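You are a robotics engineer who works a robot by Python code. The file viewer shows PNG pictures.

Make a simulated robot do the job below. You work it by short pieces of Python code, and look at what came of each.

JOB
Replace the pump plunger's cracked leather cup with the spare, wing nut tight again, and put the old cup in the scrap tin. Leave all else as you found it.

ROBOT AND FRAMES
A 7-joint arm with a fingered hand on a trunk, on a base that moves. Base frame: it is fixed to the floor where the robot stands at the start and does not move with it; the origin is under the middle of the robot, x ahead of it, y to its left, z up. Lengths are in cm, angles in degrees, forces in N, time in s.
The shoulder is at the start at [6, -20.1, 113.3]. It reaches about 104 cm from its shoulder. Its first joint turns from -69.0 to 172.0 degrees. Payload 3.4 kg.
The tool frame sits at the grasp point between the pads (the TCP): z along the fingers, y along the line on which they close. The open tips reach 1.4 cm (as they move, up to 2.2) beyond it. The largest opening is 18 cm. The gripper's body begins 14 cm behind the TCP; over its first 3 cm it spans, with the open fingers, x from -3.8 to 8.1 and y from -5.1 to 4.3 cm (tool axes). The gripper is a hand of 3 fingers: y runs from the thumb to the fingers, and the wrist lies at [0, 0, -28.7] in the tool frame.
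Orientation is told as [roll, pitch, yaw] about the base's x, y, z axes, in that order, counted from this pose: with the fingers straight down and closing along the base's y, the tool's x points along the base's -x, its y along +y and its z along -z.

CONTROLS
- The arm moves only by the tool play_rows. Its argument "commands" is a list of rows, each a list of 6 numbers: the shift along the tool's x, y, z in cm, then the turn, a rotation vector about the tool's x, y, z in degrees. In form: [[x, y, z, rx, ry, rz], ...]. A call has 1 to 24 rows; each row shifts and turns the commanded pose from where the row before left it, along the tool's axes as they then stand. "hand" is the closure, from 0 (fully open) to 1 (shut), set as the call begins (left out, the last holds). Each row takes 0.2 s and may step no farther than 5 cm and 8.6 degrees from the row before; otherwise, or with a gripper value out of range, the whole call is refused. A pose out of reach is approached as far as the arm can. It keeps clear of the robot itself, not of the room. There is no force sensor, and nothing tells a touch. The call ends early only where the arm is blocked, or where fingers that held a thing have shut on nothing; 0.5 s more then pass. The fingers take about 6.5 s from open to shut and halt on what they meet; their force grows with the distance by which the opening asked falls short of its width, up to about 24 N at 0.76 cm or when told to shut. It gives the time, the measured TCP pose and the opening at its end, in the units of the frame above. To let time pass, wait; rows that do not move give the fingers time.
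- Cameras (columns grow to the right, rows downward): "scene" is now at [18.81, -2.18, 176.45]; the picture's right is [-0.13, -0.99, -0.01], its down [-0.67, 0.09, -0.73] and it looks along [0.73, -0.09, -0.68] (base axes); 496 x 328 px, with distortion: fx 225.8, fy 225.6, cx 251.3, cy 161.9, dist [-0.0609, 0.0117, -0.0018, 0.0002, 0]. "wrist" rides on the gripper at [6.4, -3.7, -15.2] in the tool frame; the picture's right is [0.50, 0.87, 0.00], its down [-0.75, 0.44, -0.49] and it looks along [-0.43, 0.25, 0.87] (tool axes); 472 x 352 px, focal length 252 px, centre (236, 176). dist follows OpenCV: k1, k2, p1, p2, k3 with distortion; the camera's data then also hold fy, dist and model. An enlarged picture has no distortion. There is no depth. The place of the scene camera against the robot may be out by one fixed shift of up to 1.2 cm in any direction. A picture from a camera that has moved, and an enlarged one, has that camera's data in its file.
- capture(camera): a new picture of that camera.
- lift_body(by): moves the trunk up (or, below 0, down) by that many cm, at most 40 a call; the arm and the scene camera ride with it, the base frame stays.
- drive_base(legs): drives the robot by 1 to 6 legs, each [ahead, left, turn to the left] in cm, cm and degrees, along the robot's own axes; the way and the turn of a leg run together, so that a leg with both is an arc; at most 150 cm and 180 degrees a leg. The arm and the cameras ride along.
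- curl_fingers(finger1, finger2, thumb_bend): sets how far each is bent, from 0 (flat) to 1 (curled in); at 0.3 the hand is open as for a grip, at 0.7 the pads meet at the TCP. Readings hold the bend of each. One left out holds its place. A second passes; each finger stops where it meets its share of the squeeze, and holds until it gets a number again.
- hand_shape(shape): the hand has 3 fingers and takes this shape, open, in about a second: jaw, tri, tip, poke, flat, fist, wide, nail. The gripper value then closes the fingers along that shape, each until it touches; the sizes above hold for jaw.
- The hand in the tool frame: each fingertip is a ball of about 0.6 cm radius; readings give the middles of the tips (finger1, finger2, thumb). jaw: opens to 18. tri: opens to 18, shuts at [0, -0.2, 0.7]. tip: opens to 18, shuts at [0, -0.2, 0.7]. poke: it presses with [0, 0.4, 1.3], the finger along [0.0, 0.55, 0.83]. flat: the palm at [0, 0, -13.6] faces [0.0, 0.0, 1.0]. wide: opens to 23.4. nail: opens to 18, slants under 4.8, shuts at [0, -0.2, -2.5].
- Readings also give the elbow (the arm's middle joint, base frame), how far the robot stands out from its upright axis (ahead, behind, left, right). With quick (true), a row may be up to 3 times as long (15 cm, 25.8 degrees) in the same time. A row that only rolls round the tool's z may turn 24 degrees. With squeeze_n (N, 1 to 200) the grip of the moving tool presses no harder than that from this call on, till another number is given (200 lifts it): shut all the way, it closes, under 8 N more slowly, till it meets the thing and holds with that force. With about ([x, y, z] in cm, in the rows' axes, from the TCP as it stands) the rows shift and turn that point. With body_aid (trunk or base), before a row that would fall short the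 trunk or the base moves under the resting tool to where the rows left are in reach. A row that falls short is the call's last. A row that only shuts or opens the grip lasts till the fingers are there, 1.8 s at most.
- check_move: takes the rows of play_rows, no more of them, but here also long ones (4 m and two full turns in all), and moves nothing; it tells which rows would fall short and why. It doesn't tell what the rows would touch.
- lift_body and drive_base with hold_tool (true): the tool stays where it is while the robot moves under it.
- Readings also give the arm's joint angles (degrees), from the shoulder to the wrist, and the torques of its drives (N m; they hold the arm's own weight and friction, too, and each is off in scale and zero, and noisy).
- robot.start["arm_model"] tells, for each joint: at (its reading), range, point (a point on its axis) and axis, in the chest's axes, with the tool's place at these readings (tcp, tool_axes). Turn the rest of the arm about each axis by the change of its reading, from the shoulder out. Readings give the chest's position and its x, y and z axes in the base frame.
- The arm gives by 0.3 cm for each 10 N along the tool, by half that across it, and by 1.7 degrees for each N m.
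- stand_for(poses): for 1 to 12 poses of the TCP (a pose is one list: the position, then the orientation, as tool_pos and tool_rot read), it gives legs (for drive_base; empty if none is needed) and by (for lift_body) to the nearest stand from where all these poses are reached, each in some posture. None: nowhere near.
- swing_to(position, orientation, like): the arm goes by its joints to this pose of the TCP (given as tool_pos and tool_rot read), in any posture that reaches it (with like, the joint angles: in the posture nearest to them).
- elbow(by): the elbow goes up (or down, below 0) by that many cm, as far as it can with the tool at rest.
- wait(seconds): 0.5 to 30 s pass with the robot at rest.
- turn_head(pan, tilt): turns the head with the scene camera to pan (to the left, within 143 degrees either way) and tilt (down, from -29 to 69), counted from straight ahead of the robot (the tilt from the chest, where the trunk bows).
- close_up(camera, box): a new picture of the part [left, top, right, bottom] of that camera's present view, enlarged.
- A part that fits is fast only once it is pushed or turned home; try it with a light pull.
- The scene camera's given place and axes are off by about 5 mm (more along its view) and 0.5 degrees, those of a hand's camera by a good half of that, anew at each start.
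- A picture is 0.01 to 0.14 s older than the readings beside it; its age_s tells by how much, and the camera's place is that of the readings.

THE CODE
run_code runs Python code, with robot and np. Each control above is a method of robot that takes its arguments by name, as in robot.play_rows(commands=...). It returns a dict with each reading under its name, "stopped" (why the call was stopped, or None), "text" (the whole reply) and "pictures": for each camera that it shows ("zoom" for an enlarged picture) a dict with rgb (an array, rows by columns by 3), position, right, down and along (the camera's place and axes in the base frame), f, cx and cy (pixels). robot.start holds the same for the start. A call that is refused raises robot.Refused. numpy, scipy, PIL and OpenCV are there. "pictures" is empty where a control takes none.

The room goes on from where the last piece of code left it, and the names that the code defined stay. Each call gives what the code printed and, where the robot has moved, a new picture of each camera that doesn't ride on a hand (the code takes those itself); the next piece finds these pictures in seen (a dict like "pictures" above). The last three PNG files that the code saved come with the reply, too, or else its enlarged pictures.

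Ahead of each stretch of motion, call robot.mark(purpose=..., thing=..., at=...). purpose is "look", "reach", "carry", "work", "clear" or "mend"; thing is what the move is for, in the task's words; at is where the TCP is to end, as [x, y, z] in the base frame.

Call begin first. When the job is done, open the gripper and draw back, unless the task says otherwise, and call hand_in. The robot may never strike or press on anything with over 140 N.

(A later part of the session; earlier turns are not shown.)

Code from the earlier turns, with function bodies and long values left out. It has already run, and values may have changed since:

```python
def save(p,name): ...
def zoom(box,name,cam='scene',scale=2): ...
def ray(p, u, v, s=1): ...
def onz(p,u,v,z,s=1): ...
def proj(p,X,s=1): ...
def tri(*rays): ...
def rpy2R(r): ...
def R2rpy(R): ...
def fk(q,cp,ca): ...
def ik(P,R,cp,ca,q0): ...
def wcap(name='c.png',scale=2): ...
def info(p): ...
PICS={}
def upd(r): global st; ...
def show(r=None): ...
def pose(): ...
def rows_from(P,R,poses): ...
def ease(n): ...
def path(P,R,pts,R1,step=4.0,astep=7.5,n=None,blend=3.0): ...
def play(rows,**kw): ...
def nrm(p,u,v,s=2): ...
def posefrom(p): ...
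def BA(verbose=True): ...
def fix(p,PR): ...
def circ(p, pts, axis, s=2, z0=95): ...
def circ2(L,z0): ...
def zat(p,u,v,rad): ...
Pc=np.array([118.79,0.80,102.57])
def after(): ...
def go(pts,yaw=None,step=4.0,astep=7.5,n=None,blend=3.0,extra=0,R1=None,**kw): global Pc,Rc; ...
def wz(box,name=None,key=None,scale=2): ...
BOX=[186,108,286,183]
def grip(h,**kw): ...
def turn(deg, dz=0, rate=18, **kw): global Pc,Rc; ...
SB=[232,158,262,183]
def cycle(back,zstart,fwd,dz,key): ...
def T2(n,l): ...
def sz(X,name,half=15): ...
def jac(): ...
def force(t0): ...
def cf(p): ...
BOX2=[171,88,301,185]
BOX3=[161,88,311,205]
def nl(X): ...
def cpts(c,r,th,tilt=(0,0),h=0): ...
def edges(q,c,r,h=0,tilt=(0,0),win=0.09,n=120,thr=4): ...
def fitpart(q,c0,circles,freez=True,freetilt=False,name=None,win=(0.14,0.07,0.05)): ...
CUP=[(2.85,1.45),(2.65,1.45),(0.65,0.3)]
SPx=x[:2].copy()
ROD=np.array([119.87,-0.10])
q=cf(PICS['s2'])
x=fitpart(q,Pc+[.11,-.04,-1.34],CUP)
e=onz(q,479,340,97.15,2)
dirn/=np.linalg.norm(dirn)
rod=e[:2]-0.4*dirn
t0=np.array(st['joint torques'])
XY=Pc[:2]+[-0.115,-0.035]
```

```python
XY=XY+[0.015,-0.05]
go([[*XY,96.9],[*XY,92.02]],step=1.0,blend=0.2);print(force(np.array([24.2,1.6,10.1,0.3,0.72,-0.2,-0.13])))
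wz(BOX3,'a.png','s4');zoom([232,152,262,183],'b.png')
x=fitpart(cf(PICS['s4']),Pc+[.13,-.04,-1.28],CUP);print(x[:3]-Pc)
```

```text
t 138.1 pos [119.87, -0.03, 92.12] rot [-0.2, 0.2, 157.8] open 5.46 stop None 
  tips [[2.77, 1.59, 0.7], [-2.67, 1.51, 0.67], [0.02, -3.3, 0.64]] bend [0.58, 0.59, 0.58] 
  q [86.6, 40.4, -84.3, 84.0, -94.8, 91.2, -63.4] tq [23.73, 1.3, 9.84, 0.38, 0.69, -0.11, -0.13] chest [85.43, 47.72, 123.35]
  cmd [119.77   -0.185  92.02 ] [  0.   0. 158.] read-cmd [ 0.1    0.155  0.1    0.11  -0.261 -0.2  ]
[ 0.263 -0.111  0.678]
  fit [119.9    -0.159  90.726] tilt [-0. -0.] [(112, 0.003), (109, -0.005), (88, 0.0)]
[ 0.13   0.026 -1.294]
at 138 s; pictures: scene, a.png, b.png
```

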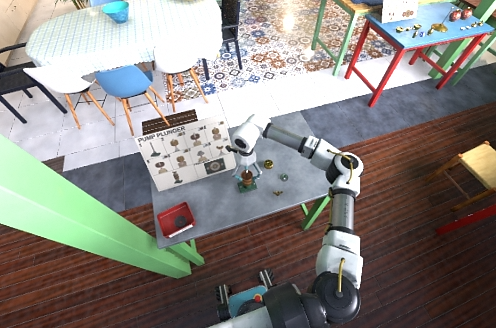

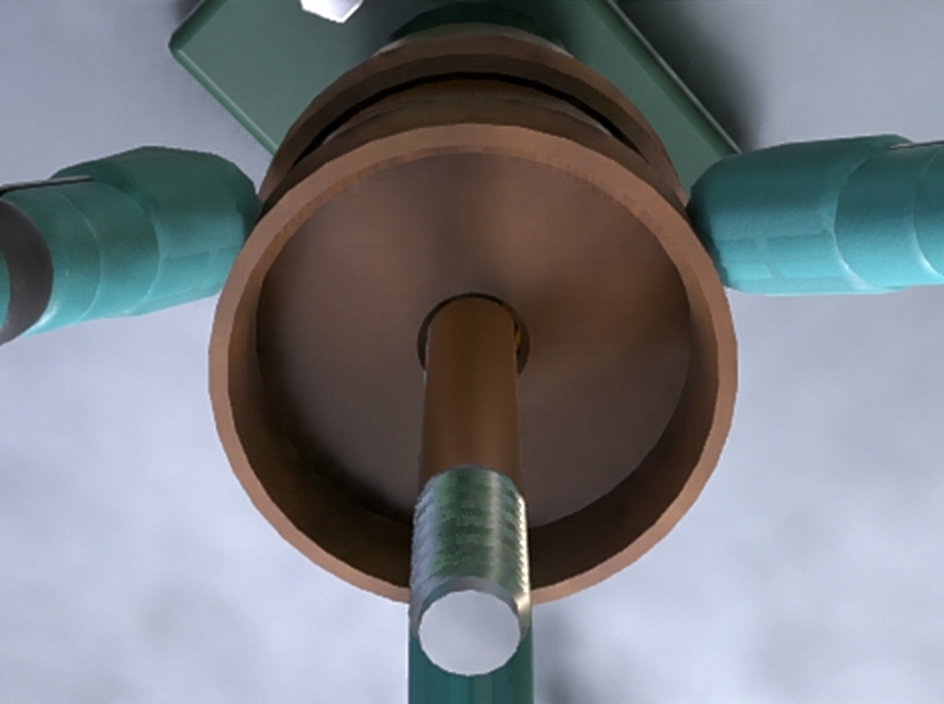

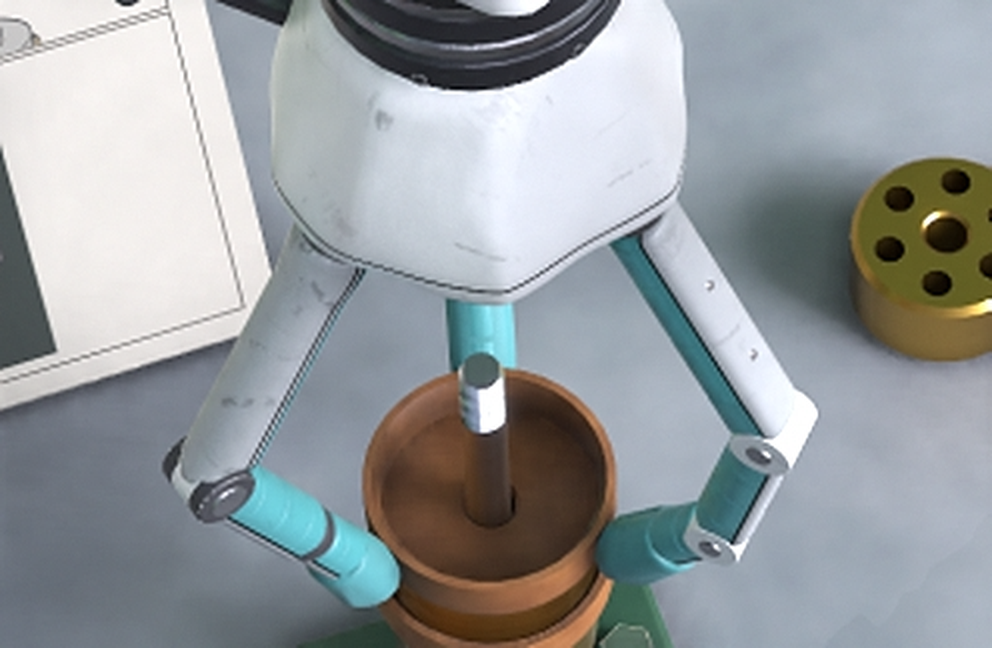

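```python
robot.mark(purpose='clear',thing='spare leather cup',at=[119.8,-0.2,92.0])
grip(0.62)
p=wz(BOX3,'a.png','s5');q=cf(p);x=fitpart(q,[119.9,-0.15,90.72],CUP);fitpart(q,onz(q,470,632,97.1,2),[(0.4,0)],freez=False)
BRASS=[(2.236,2.6),(2.43,2.4),(0.65,2.6)]
for k,c in (('b1',[119.88,-0.1,91.1]),('b5',[117.02,-16.59,80.05])):
    x=fitpart(cf(PICS[k]),c,BRASS);print(k,x[:3]-PICS[k]['Pc'])
BRx=x[:3].copy()
robot.mark(purpose='reach',thing='top brass spacer of the plunger',at=[117.0,-16.6,82.6])
go([[*XY,101.5],[*BRx[:2],101.5],[*BRx[:2],84.5]],step=3.0,blend=4.5)
p=wz(BOX2,'b.png','b6');x=fitpart(cf(p),BRx,BRASS);zoom([232,152,262,183],'c.png')
```

```text
t 139.4 pos [119.87, -0.02, 92.11] rot [-0.2, 0.2, 157.8] open 6.85 stop None 
  tips [[3.4, 1.98, 0.72], [-3.58, 1.98, 0.76], [-0.01, -3.96, 0.7]] bend [0.55, 0.55, 0.54] 
  q [86.6, 40.4, -84.3, 84.0, -94.8, 91.2, -63.4] tq [24.52, 0.87, 9.83, 0.23, 0.75, -0.11, -0.08] chest [85.41, 47.7, 123.34]
  cmd [119.77   -0.185  92.02 ] [  0.   0. 158.] read-cmd [ 0.1    0.165  0.09   0.11  -0.261 -0.2  ]
  fit [119.906  -0.155  90.735] tilt [-0. -0.] [(111, 0.003), (110, -0.004), (88, -0.0)]
  fit [119.963  -0.118  97.1  ] tilt [-0.  0.] [(115, 0.004)]
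  fit [120.051  -0.06   91.181] tilt [-0.  0.] [(103, 0.008), (68, -0.006), (108, 0.001)]
b1 [ 0.181  0.03  -2.499]
  fit [117.011 -16.592  80.007] tilt [-0.  0.] [(113, 0.011), (116, -0.007), (114, -0.005)]
b5 [ 0.009 -0.081 -2.423]
t 143.1 pos [117.25, -16.57, 84.59] rot [-0.2, 0.1, 157.9] open 6.87 stop None 
  tips [[3.4, 1.98, 0.72], [-3.58, 1.98, 0.76], [-0.01, -3.96, 0.7]] bend [0.55, 0.55, 0.54] 
  q [81.5, 42.2, -85.0, 58.8, -95.8, 83.5, -90.2] tq [25.19, 3.18, 8.68, 1.14, 0.76, -0.25, -0.04] chest [85.36, 47.56, 123.42]
  cmd [117.011 -16.592  84.5  ] [  0.   0. 158.] read-cmd [ 0.239  0.022  0.09   0.148 -0.168 -0.1  ]
  fit [117.07  -16.555  80.026] tilt [-0.  0.] [(112, 0.012), (120, -0.007), (119, -0.006)]
at 143 s; pictures: scene, a.png, b.png, c.png
```

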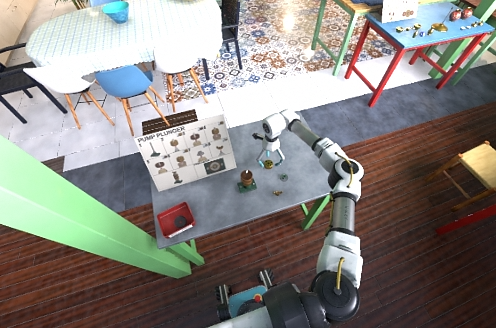

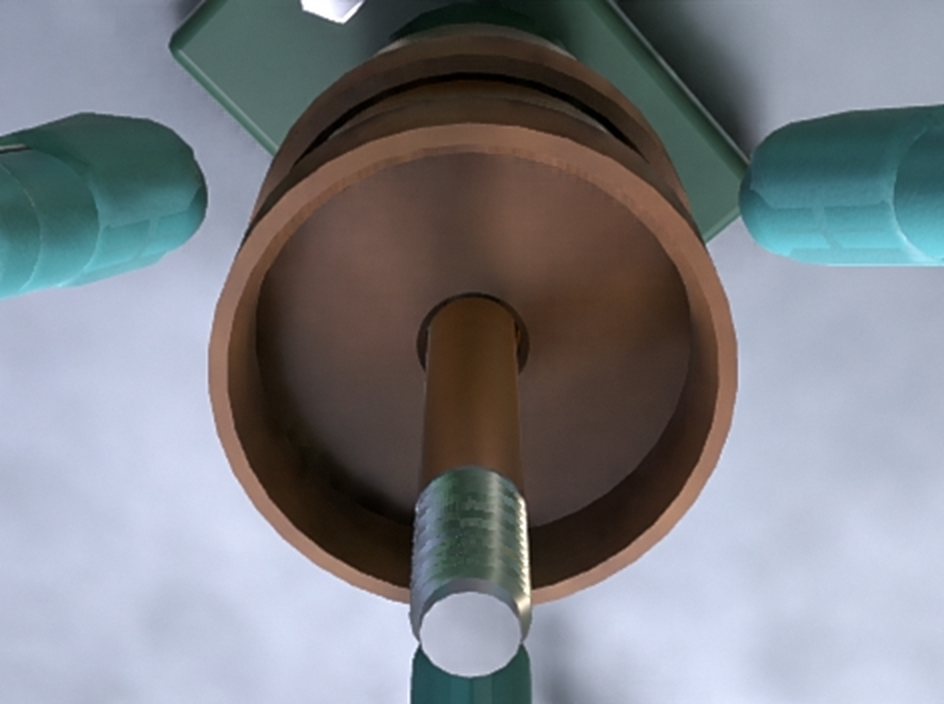

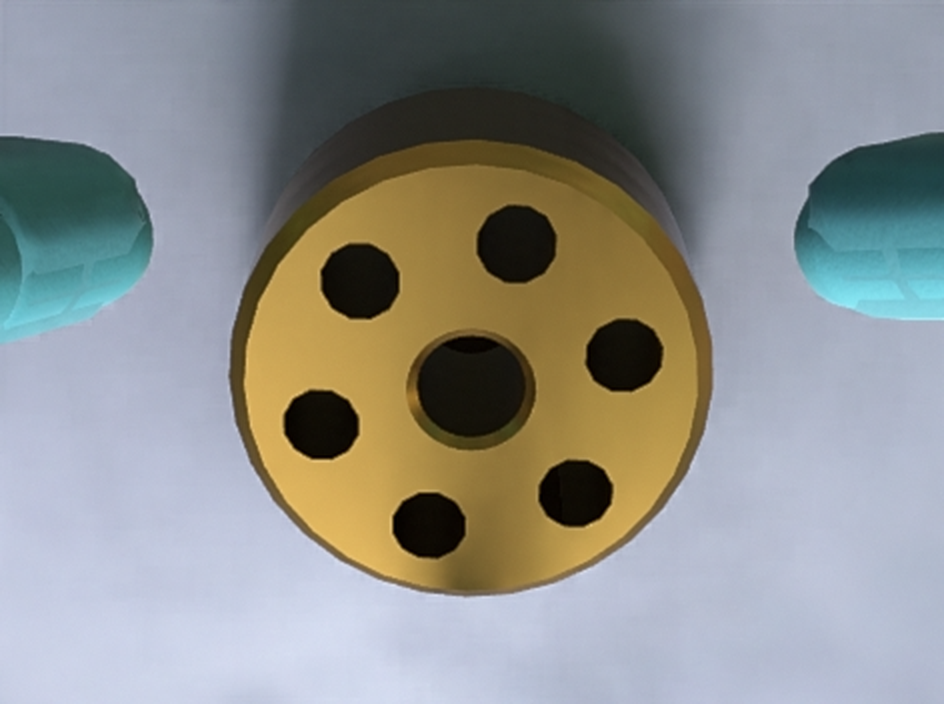

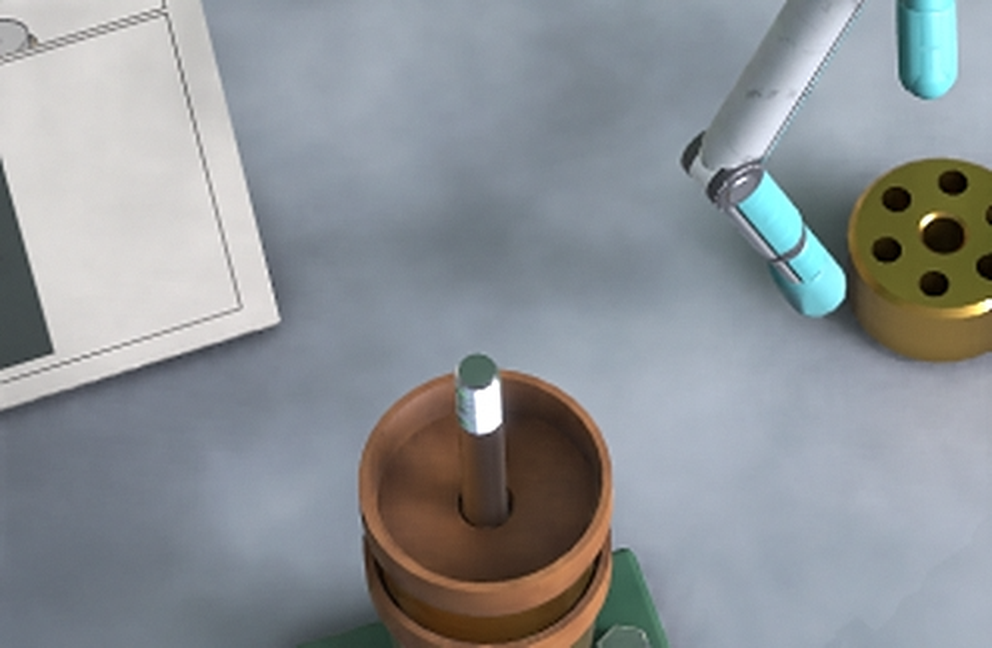

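```python
BRx=x[:3].copy();B2=BRx[:2]-[0.05,0]
go([[*B2,82.55]],step=1.2)
grip(1.0,squeeze_n=20)
p=wz(BOX2,None,'b7');x=fitpart(cf(p),BRx,BRASS);print(x[:3]-Pc)
robot.mark(purpose='carry',thing='top brass spacer of the plunger',at=[119.9,-0.1,93.6])
XY=np.array([119.92,-0.13])-(x[:2]-Pc[:2])
go([[*B2,103],[*XY,103],[*XY,100.4]],step=3.0,blend=6)
p=wz([156,62,316,188],'a.png','b8');q=cf(p)
xb=fitpart(q,Pc+x[:3]-PICS['b7']['Pc'],BRASS);fitpart(q,xb[:3],BRASS,freetilt=True)
p=wz([186,55,286,130],None,'b8r');xc=fitpart(cf(p),[119.9,-0.15,90.8],CUP[:2],freez=False,name='b.png');fitpart(cf(p),xc[:3],CUP[:2])
sc3=zoom([232,152,262,183],'c.png')
```

```text
t 144.0 pos [117.15, -16.41, 82.54] rot [-0.2, 0.1, 157.8] open 6.87 stop None 
  tips [[3.4, 1.98, 0.72], [-3.58, 1.98, 0.76], [-0.01, -3.96, 0.7]] bend [0.55, 0.55, 0.54] 
  q [79.9, 41.8, -85.2, 58.1, -96.1, 81.8, -90.4] tq [25.16, 3.0, 8.69, 0.96, 0.72, -0.25, -0.13] chest [85.36, 47.56, 123.42]
  cmd [117.02  -16.555  82.55 ] [  0.   0. 158.] read-cmd [ 0.13   0.145 -0.01   0.148 -0.168 -0.2  ]
t 145.9 pos [117.04, -16.41, 82.46] rot [-0.1, 0.2, 157.8] open 4.43 stop None 
  tips [[2.42, 1.49, 0.69], [-2.23, 1.32, 0.67], [0.0, -2.79, 0.62]] bend [0.61, 0.62, 0.6] 
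  q [79.8, 41.8, -85.3, 58.2, -96.2, 81.7, -90.4] tq [26.55, 3.9, 9.35, 0.74, 0.77, -0.22, -0.06] chest [85.36, 47.56, 123.42]
  cmd [117.02  -16.555  82.55 ] [  0.   0. 158.] read-cmd [ 0.02   0.145 -0.09   0.017 -0.223 -0.2  ]
  fit [117.172 -16.623  80.164] tilt [-0.  0.] [(120, 0.009), (103, -0.008), (115, -0.006)]
[ 0.152 -0.068 -2.386]
t 149.4 pos [119.95, 0.11, 100.49] rot [-0.2, 0.1, 157.8] open 4.44 stop None 
  tips [[2.42, 1.49, 0.69], [-2.23, 1.32, 0.67], [0.0, -2.79, 0.62]] bend [0.61, 0.62, 0.6] 
  q [93.0, 39.8, -82.0, 83.7, -90.7, 98.3, -63.0] tq [25.67, 0.76, 11.31, -0.52, 0.95, -0.24, -0.13] chest [85.55, 47.6, 123.55]
  cmd [119.768  -0.062 100.4  ] [  0.   0. 158.] read-cmd [ 0.182  0.172  0.09   0.148 -0.168 -0.2  ]
  fit [119.939  -0.12   97.996] tilt [0. 0.] [(110, 0.012), (97, -0.01), (111, -0.008)]
  fit [119.916  -0.111  97.98 ] tilt [0.269 0.365] [(111, 0.013), (97, -0.01), (112, -0.008)]
  fit [119.902  -0.242  90.8  ] tilt [-0.  0.] [(71, 0.002), (59, -0.006)]
  fit [119.895  -0.245  90.75 ] tilt [-0.  0.] [(72, 0.003), (58, -0.004)]
at 149 s; pictures: scene, a.png, b.png, c.png
```

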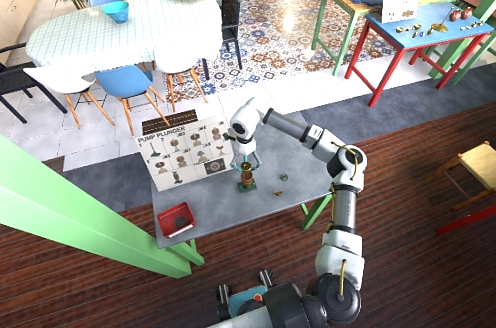

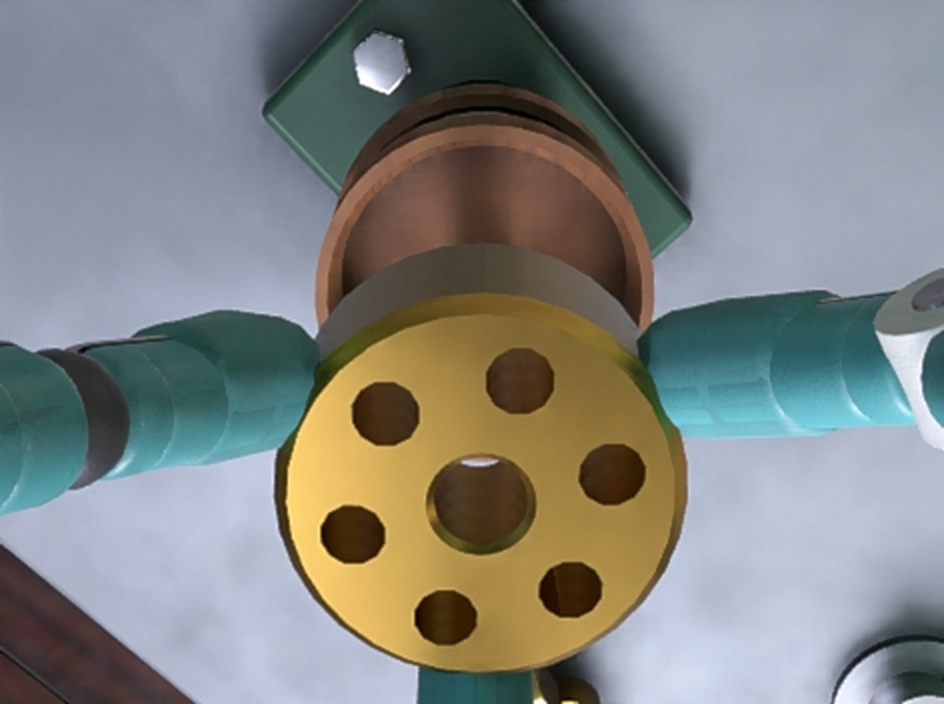

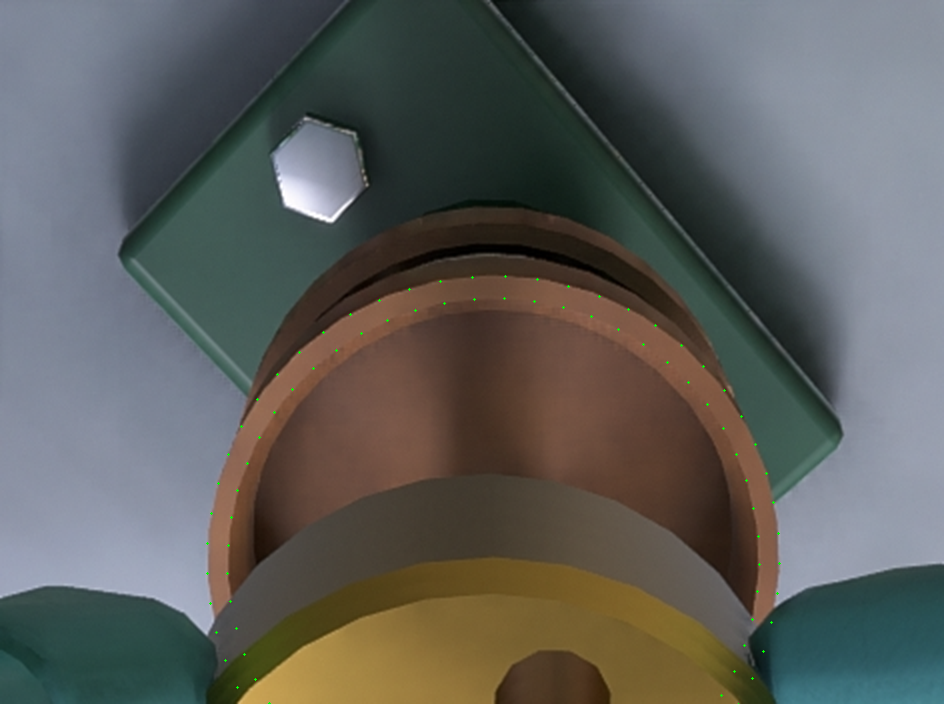

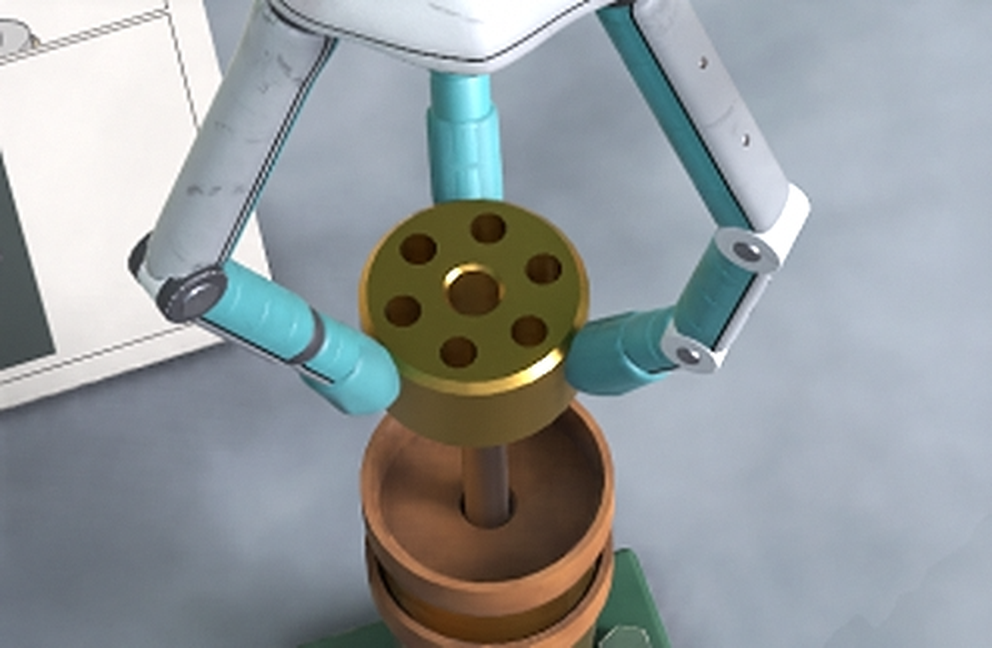

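```python
t0=np.array(st['joint torques'])
XY=Pc[:2]+[0.0,-0.09]
go([[*XY,99.9],[*XY,98.8]],step=0.4,blend=0.2);F=force(t0);print(F)
p=wz(BOX2,'a.png','b9');x=fitpart(cf(p),Pc+[.17,-.06,-2.4],BRASS,freetilt=True);print(x[:3]-Pc);zoom([232,152,262,183],'b.png')
```

```text
t 151.2 pos [119.79, -0.12, 98.83] rot [-0.2, 0.2, 157.8] open 4.47 stop None 
  tips [[2.42, 1.49, 0.69], [-2.19, 1.24, 0.74], [0.0, -2.79, 0.62]] bend [0.61, 0.62, 0.6] 
  q [91.7, 40.1, -82.4, 83.9, -91.5, 96.9, -63.1] tq [25.46, 1.22, 11.33, 0.32, 0.99, -0.24, -0.19] chest [85.54, 47.6, 123.55]
  cmd [119.768  -0.152  98.8  ] [  0.   0. 158.] read-cmd [ 0.022  0.032  0.03   0.11  -0.261 -0.2  ]
[ 0.112 -0.436  0.315]
  fit [119.917  -0.177  96.385] tilt [0.273 0.303] [(115, 0.01), (98, -0.009), (119, -0.006)]
[ 0.149 -0.025 -2.415]
at 151 s; pictures: scene, a.png, b.png
```

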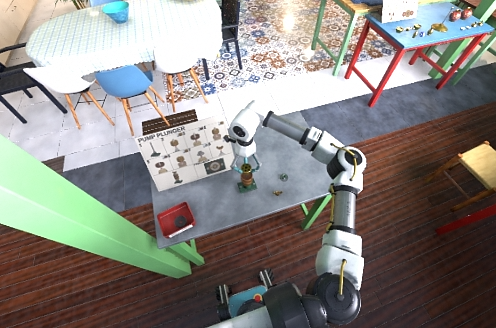

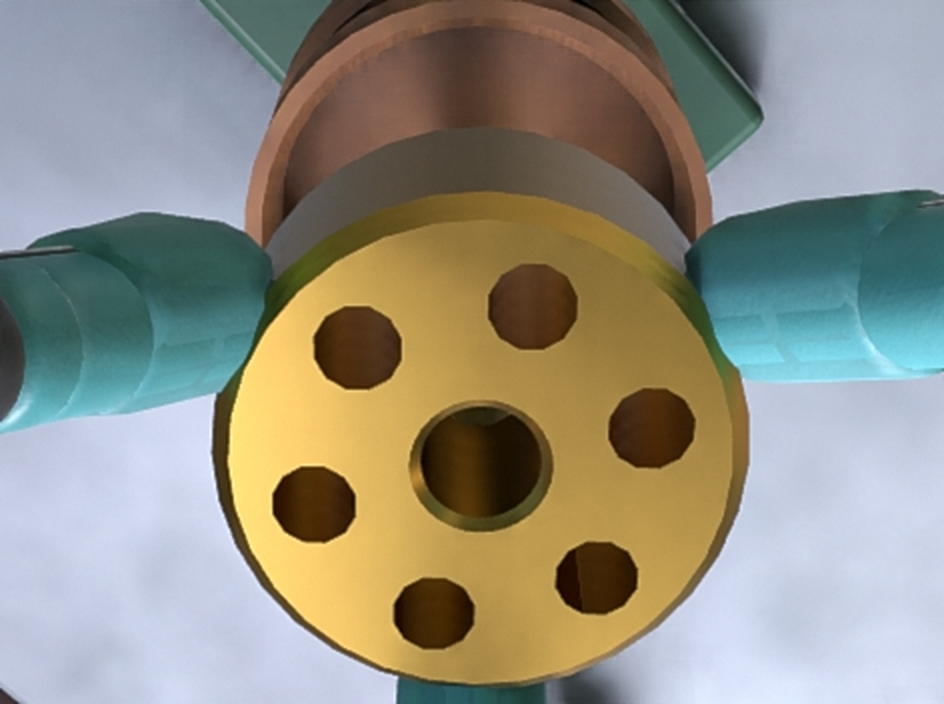

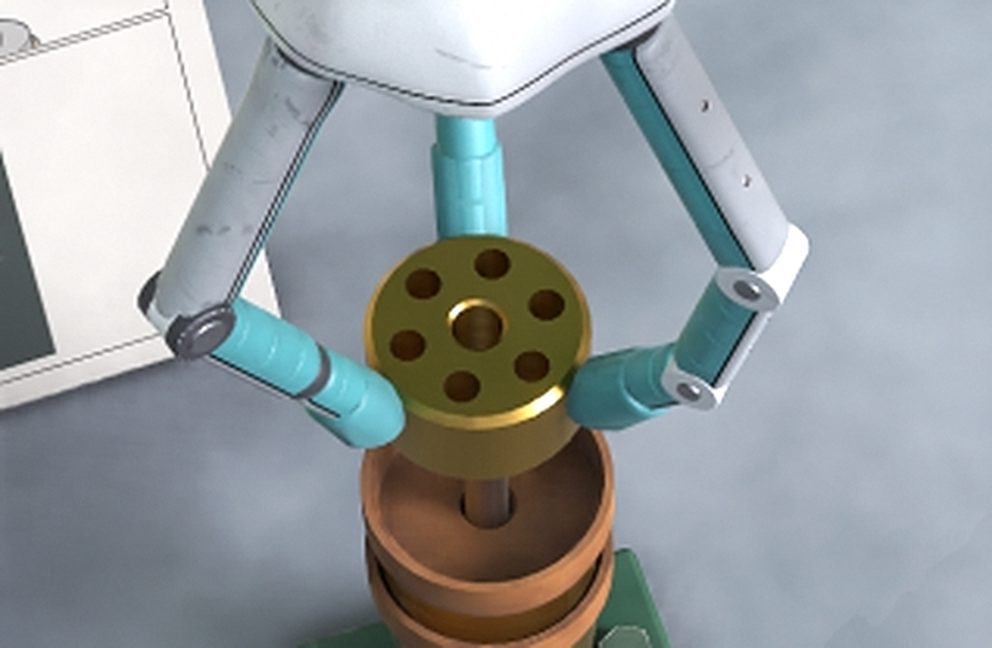

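```python
t0=np.array(st['joint torques'])
go([[*XY,93.5]],step=0.9);F=force(t0);print(F)
p=wz(BOX2,'a.png','b10');x=fitpart(cf(p),Pc+[.15,-.03,-2.4],BRASS,freetilt=True);print(x[:3]-Pc);zoom(SB,'b.png')
```

```text
t 153.3 pos [119.94, -0.11, 93.45] rot [-0.2, 0.1, 157.8] open 4.44 stop None 
  tips [[2.44, 1.39, 0.74], [-2.19, 1.24, 0.74], [0.0, -2.79, 0.62]] bend [0.61, 0.62, 0.6] 
  q [87.5, 40.3, -83.7, 84.0, -94.2, 92.5, -63.4] tq [25.32, 1.98, 10.87, 0.68, 0.78, -0.26, -0.1] chest [85.54, 47.61, 123.55]
  cmd [119.768  -0.152  93.5  ] [  0.   0. 158.] read-cmd [ 0.172  0.042 -0.05   0.148 -0.168 -0.2  ]
[-0.013  0.395  0.834]
  fit [119.949  -0.141  91.14 ] tilt [-0.376  0.068] [(101, 0.006), (83, -0.009), (106, -0.005)]
[ 0.181  0.011 -2.36 ]
at 153 s; pictures: scene, a.png, b.png
```

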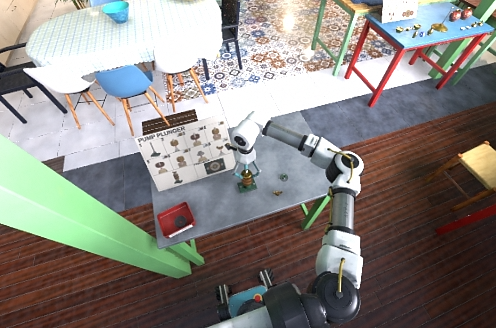

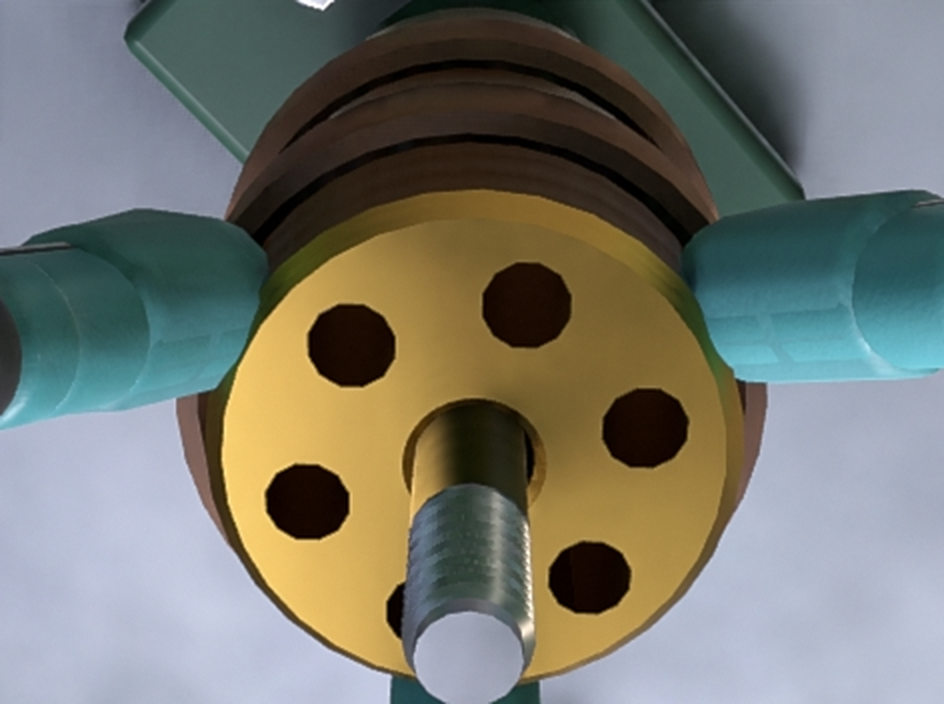

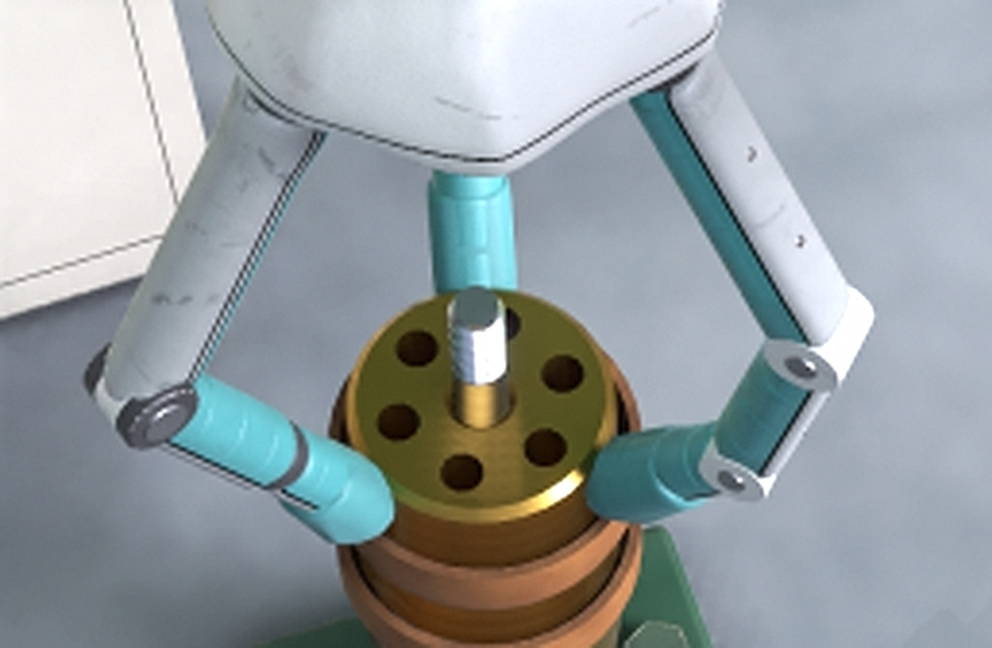

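```python
go([[*XY,93.38]],n=1);print(force(t0))
robot.mark(purpose='clear',thing='top brass spacer of the plunger',at=[119.8,-0.2,93.4])
grip(0.65)
p=wz([171,100,301,197],'a.png','b11');q=cf(p);xb=fitpart(q,[119.95,-0.14,91.1],BRASS)
xr=fitpart(q,xb[:3]+[0,0.03,6.0],[(0.4,0)],freez=False,win=(0.09,0.06,0.05));print('rod-brass',xr[:3]-xb[:3])
COL=[(1.2,1.7),(0.65,1.7),(2.2,0.35)]
for k,c in (('k1',[119.9,-0.08,93.7]),('k0',[119.85,-0.06,93.7]),('k5',[106.23,-14.69,80.0])):
    x=fitpart(cf(PICS[k]),c,COL);print(k,x[:3]-PICS[k]['Pc'])
COx=x[:3].copy()
robot.mark(purpose='reach',thing='steel collar of the plunger',at=[106.2,-14.7,81.8])
go([[*XY,101.5],[*COx[:2],101.5],[*COx[:2],85]],step=3.2,blend=5)
p=wz([186,85,286,160],None,'k6');x=fitpart(cf(p),COx,COL,name='b.png');zoom(SB,'c.png')
```

```text
t 153.7 pos [119.95, -0.09, 93.43] rot [-0.1, 0.2, 157.8] open 4.44 stop None 
  tips [[2.44, 1.39, 0.74], [-2.19, 1.24, 0.74], [0.0, -2.79, 0.62]] bend [0.61, 0.62, 0.6] 
  q [87.4, 40.3, -83.7, 84.1, -94.3, 92.4, -63.2] tq [23.34, 1.62, 10.05, 0.58, 0.96, -0.22, -0.14] chest [85.52, 47.63, 123.56]
  cmd [119.768  -0.152  93.38 ] [  0.   0. 158.] read-cmd [ 0.182  0.062  0.05   0.017 -0.223 -0.2  ]
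[ 0.193 -0.608  3.349]
t 155.0 pos [119.84, 0.04, 93.43] rot [-0.2, 0.2, 157.8] open 6.36 stop None 
  tips [[3.32, 1.93, 0.68], [-3.36, 1.84, 0.67], [0.04, -3.83, 0.73]] bend [0.56, 0.56, 0.56] 
  q [87.3, 40.2, -83.8, 84.0, -94.4, 92.3, -63.3] tq [24.08, 1.85, 10.39, 0.51, 0.79, -0.14, -0.14] chest [85.35, 47.8, 123.5]
  cmd [119.768  -0.152  93.38 ] [  0.   0. 158.] read-cmd [ 0.072  0.192  0.05   0.11  -0.261 -0.2  ]
  fit [119.93   -0.176  91.126] tilt [ 0. -0.] [(98, 0.008), (108, -0.008), (111, -0.007)]
  fit [119.855  -0.188  97.126] tilt [-0.  0.] [(103, 0.001)]
rod-brass [-0.076 -0.012  6.   ]
  fit [119.91   -0.086  93.776] tilt [-0. -0.] [(99, 0.001), (91, -0.006), (105, -0.003)]
k1 [ 0.04  -0.046 -1.744]
  fit [119.806  -0.066  93.674] tilt [-0. -0.] [(104, 0.001), (91, -0.007), (112, 0.0)]
k0 [-0.074 -0.096 -5.626]
  fit [106.317 -14.689  80.24 ] tilt [-0. -0.] [(112, 0.003), (120, -0.004), (103, -0.007)]
k5 [ 0.164  0.15  -1.48 ]
t 158.8 pos [106.67, -14.57, 85.19] rot [-0.2, 0.2, 157.8] open 6.36 stop None 
  tips [[3.32, 1.93, 0.68], [-3.27, 1.84, 0.68], [0.04, -3.83, 0.73]] bend [0.56, 0.56, 0.56] 
  q [79.8, 59.1, -84.8, 80.7, -95.7, 83.1, -85.1] tq [20.35, 4.34, 9.81, 1.03, 0.8, -0.26, -0.1] chest [85.31, 47.52, 123.3]
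  cmd [106.317 -14.689  85.   ] [  0.   0. 158.] read-cmd [ 0.353  0.119  0.19   0.11  -0.261 -0.2  ]
  fit [106.291 -14.751  80.084] tilt [-0. -0.] [(119, 0.002), (120, -0.003), (120, -0.003)]
at 159 s; pictures: scene, a.png, b.png, c.png
```

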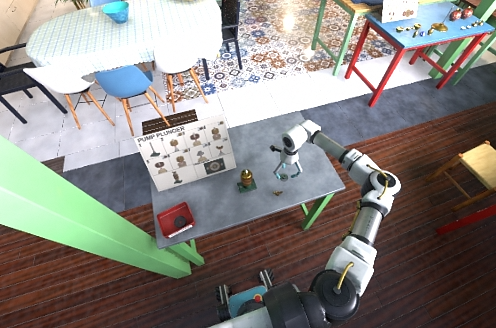

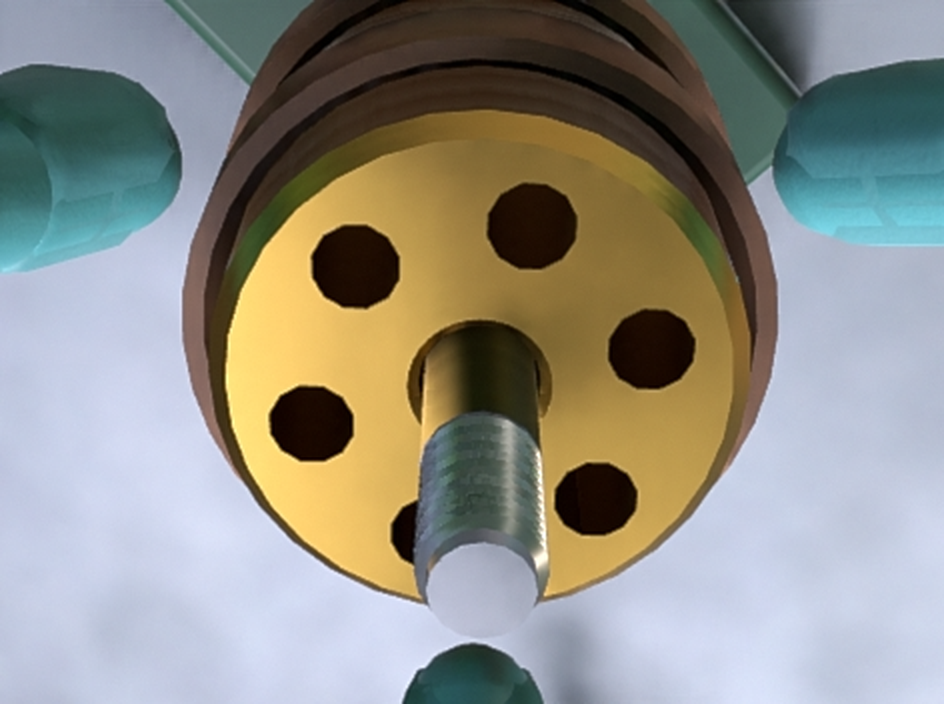

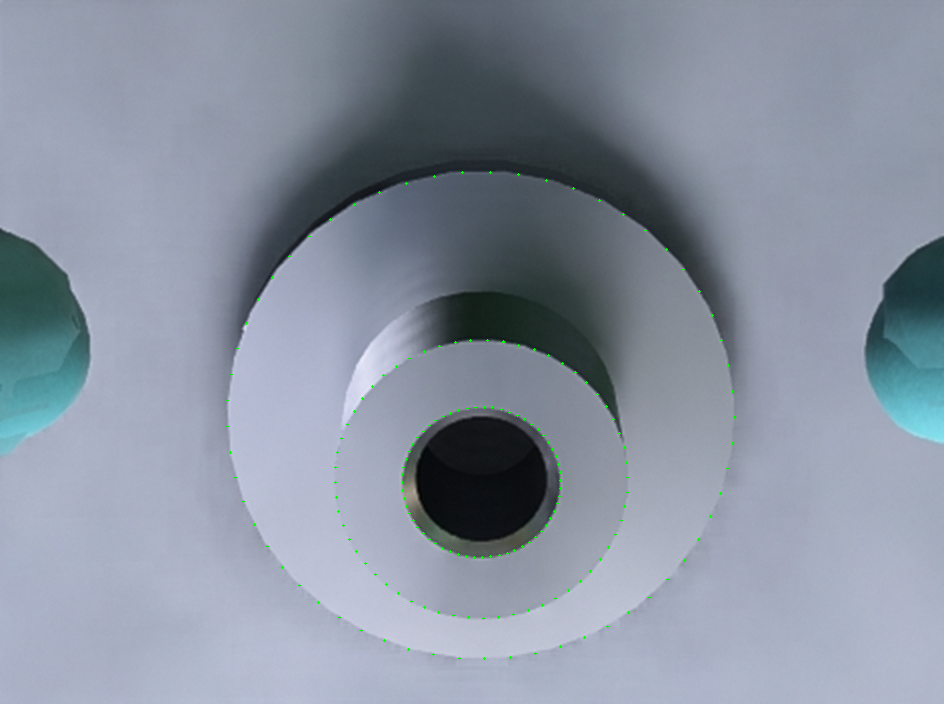

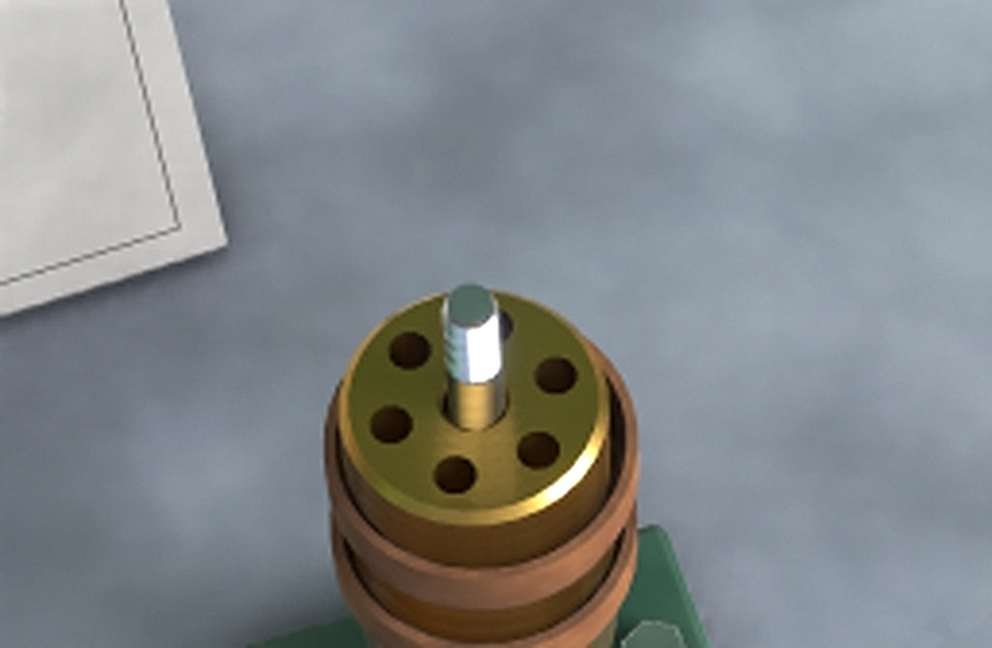

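```python
C2=x[:2].copy();COx=x[:3].copy()
go([[*C2,81.92]],step=1.3,hand=0.8)
grip(1.0,squeeze_n=12)
p=wz(BOX,None,'k7');x=fitpart(cf(p),COx+[0.03,0,.1],COL);dk=x[:3]-Pc;print(dk)
robot.mark(purpose='carry',thing='steel collar of the plunger',at=[119.9,-0.1,95.4])
XY=np.array([119.88,-0.17])-dk[:2]
go([[*C2,102.3],[*XY,102.3],[*XY,99.7]],step=3.2,blend=7)
p=wz([156,62,316,188],'a.png','k8')
p=wz(BOX,None,'k8b');q=cf(p);xk=fitpart(q,Pc+dk,COL);xk2=fitpart(q,xk[:3],COL,freetilt=True)
p=wz([186,62,286,137],None,'k8r');xc=fitpart(cf(p),[119.9,-0.17,91.1],BRASS[:2],freez=False,name='b.png');fitpart(cf(p),xc[:3],BRASS[:2]);fitpart(cf(p),xc[:3]-[0,0,.3],CUP[:2])
zoom([232,152,262,183],'c.png')
```

```text
t 160.2 pos [106.42, -14.57, 81.89] rot [-0.2, 0.2, 157.8] open 3.51 stop None 
  tips [[2.11, 1.21, 0.6], [-2.12, 1.23, 0.85], [0.04, -2.43, 0.68]] bend [0.62, 0.62, 0.62] 
  q [78.3, 58.4, -87.3, 79.4, -95.8, 79.3, -85.4] tq [20.52, 3.48, 9.81, 0.2, 0.76, -0.18, -0.16] chest [85.3, 47.57, 123.38]
  cmd [106.291 -14.751  81.92 ] [  0.   0. 158.] read-cmd [ 0.129  0.181 -0.03   0.11  -0.261 -0.2  ]
t 161.7 pos [106.61, -14.63, 81.95] rot [-0.2, 0.2, 157.8] open 1.96 stop None 
  tips [[1.38, 0.9, 0.64], [-1.18, 0.77, 0.71], [-0.07, -1.32, 0.6]] bend [0.66, 0.67, 0.66] 
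  q [78.2, 58.4, -87.2, 79.3, -95.8, 79.2, -85.4] tq [20.89, 4.56, 10.06, 0.87, 0.86, -0.15, -0.15] chest [85.31, 47.56, 123.38]
  cmd [106.291 -14.751  81.92 ] [  0.   0. 158.] read-cmd [ 0.319  0.121  0.03   0.11  -0.261 -0.2  ]
  fit [106.437 -14.842  80.283] tilt [ 0. -0.] [(113, 0.0), (120, -0.005), (56, 0.007)]
[ 0.146 -0.09  -1.637]
t 165.2 pos [120.03, 0.1, 99.61] rot [-0.1, 0.1, 157.8] open 2.02 stop None 
  tips [[1.29, 0.73, 0.72], [-1.26, 0.71, 0.69], [-0.02, -1.5, 0.74]] bend [0.66, 0.67, 0.65] 
  q [91.6, 39.7, -81.1, 83.6, -91.8, 98.1, -63.0] tq [24.48, 0.55, 10.33, -0.02, 0.82, -0.23, -0.15] chest [85.38, 47.72, 123.65]
  cmd [119.734  -0.08   99.7  ] [  0.   0. 158.] read-cmd [ 0.296  0.18  -0.09   0.055 -0.13  -0.2  ]
  fit [119.865  -0.071  98.012] tilt [ 0. -0.] [(100, 0.002), (120, -0.004), (73, -0.01)]
  fit [119.903  -0.066  98.046] tilt [ 0.127 -0.966] [(99, 0.006), (120, -0.004), (71, -0.002)]
  fit [119.838  -0.256  91.1  ] tilt [-0.  0.] [(57, 0.007), (59, -0.005)]
  fit [119.85   -0.252  91.163] tilt [-0.  0.] [(57, 0.005), (59, -0.008)]
  fit [119.723  -0.282  90.803] tilt [-0. -0.] [(63, 0.004), (67, -0.004)]
at 165 s; pictures: scene, a.png, b.png, c.png
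```

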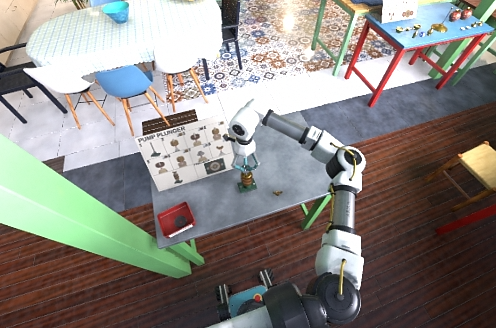

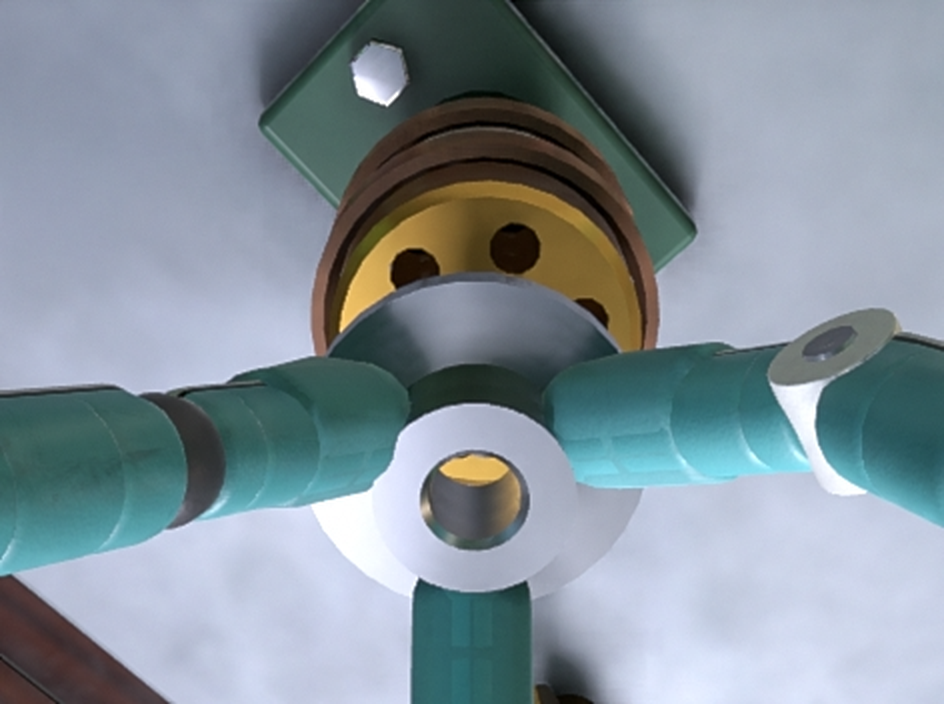

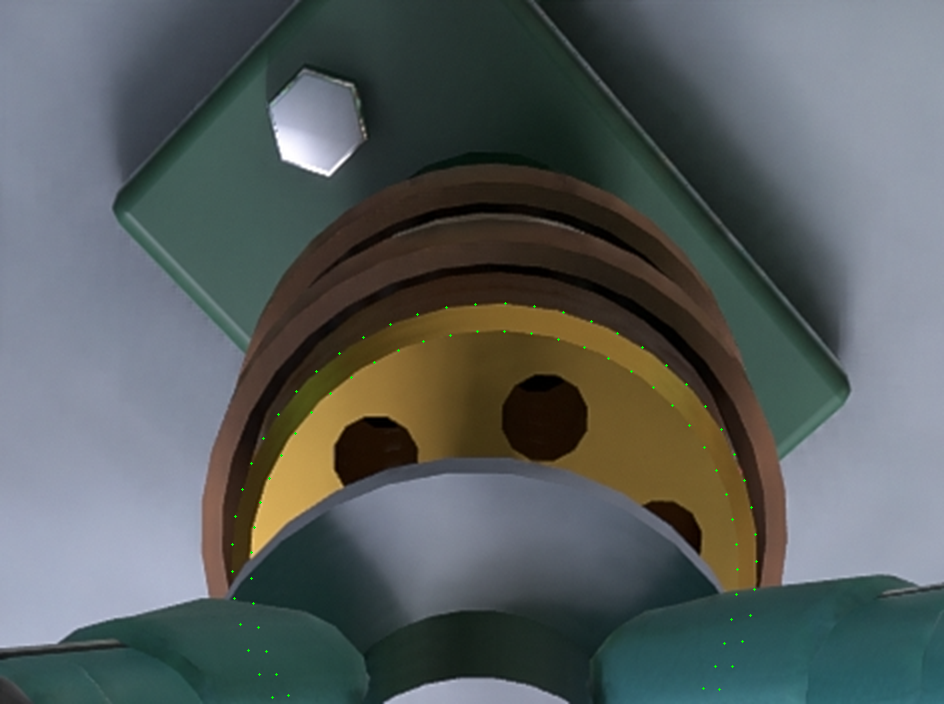

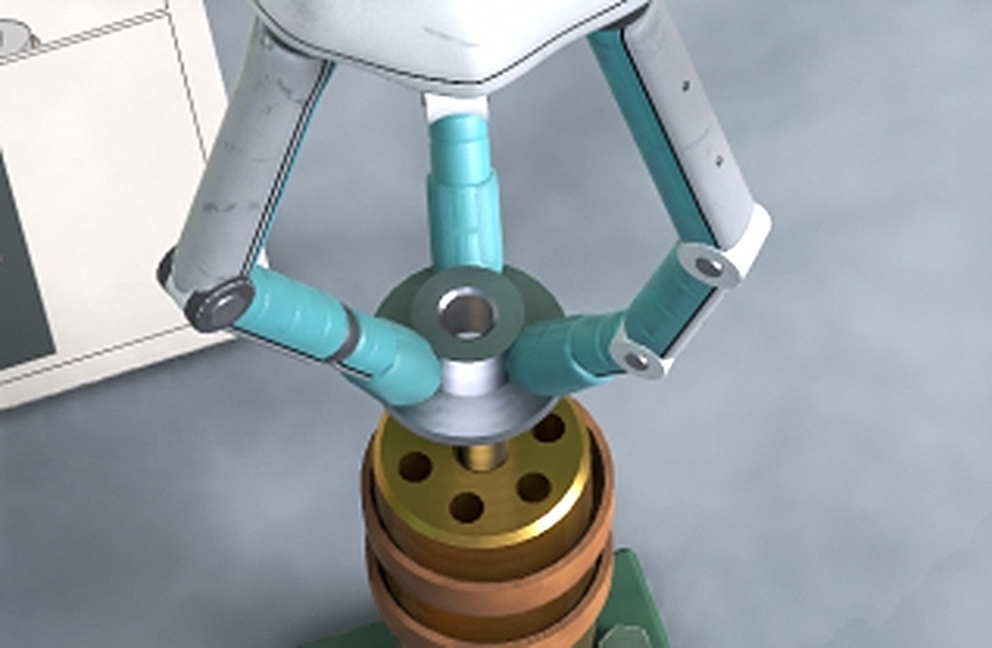

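```python
t0=np.array(st['joint torques'])
XY=Pc[:2]+[-0.10,-0.185]
go([[*XY,99.3],[*XY,98.1]],step=0.4,blend=0.15);F=force(t0);print(F)
p=wz(BOX,'a.png','k9');x=fitpart(cf(p),Pc+[.13,0,-1.68],COL,freetilt=True);print(x[:3]-Pc)
if F[2]<1.8 and abs(x[2]-Pc[2]+1.68)<0.12 and np.degrees(np.abs(x[3:5]).max())<2.5:
    go([[*XY,95.33]],step=0.8);print(force(t0))
    p=wz(BOX,'b.png','k10');x=fitpart(cf(p),Pc+[.13,0,-1.68],COL,freetilt=True);print(x[:3]-Pc)
zoom(SB,'c.png')
```

```text
t 166.9 pos [119.7, -0.11, 98.2] rot [-0.2, 0.2, 157.8] open 1.98 stop None 
  tips [[1.41, 0.73, 0.68], [-1.2, 0.62, 0.68], [-0.02, -1.5, 0.74]] bend [0.66, 0.67, 0.65] 
  q [90.4, 40.2, -81.5, 83.9, -92.5, 96.8, -63.4] tq [24.71, 1.42, 9.96, -0.26, 0.66, -0.1, -0.16] chest [85.37, 47.72, 123.65]
  cmd [119.634  -0.265  98.1  ] [  0.   0. 158.] read-cmd [ 0.066  0.155  0.1    0.11  -0.261 -0.2  ]
[ 0.475  0.717 -0.024]
  fit [119.848  -0.225  96.437] tilt [ 0.157 -1.43 ] [(102, 0.006), (120, -0.004), (72, -0.002)]
[ 0.213  0.04  -1.663]
t 168.3 pos [119.85, -0.11, 95.54] rot [-0.2, 0.1, 157.8] open 1.97 stop None 
  tips [[1.41, 0.73, 0.68], [-1.2, 0.62, 0.68], [-0.02, -1.59, 0.76]] bend [0.66, 0.67, 0.65] 
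  q [89.4, 40.4, -83.9, 84.1, -92.9, 93.8, -63.3] tq [24.16, 1.49, 9.76, 0.06, 0.85, -0.26, -0.15] chest [85.37, 47.6, 123.6]
  cmd [119.634  -0.265  95.33 ] [  0.   0. 158.] read-cmd [ 0.216  0.155  0.21   0.148 -0.168 -0.2  ]
[ 0.07  -0.127  0.786]
  fit [119.86   -0.214  93.691] tilt [-0.074 -0.654] [(99, 0.005), (95, -0.004), (72, -0.002)]
[ 0.226  0.051 -1.639]
at 168 s; pictures: scene, a.png, b.png, c.png
```

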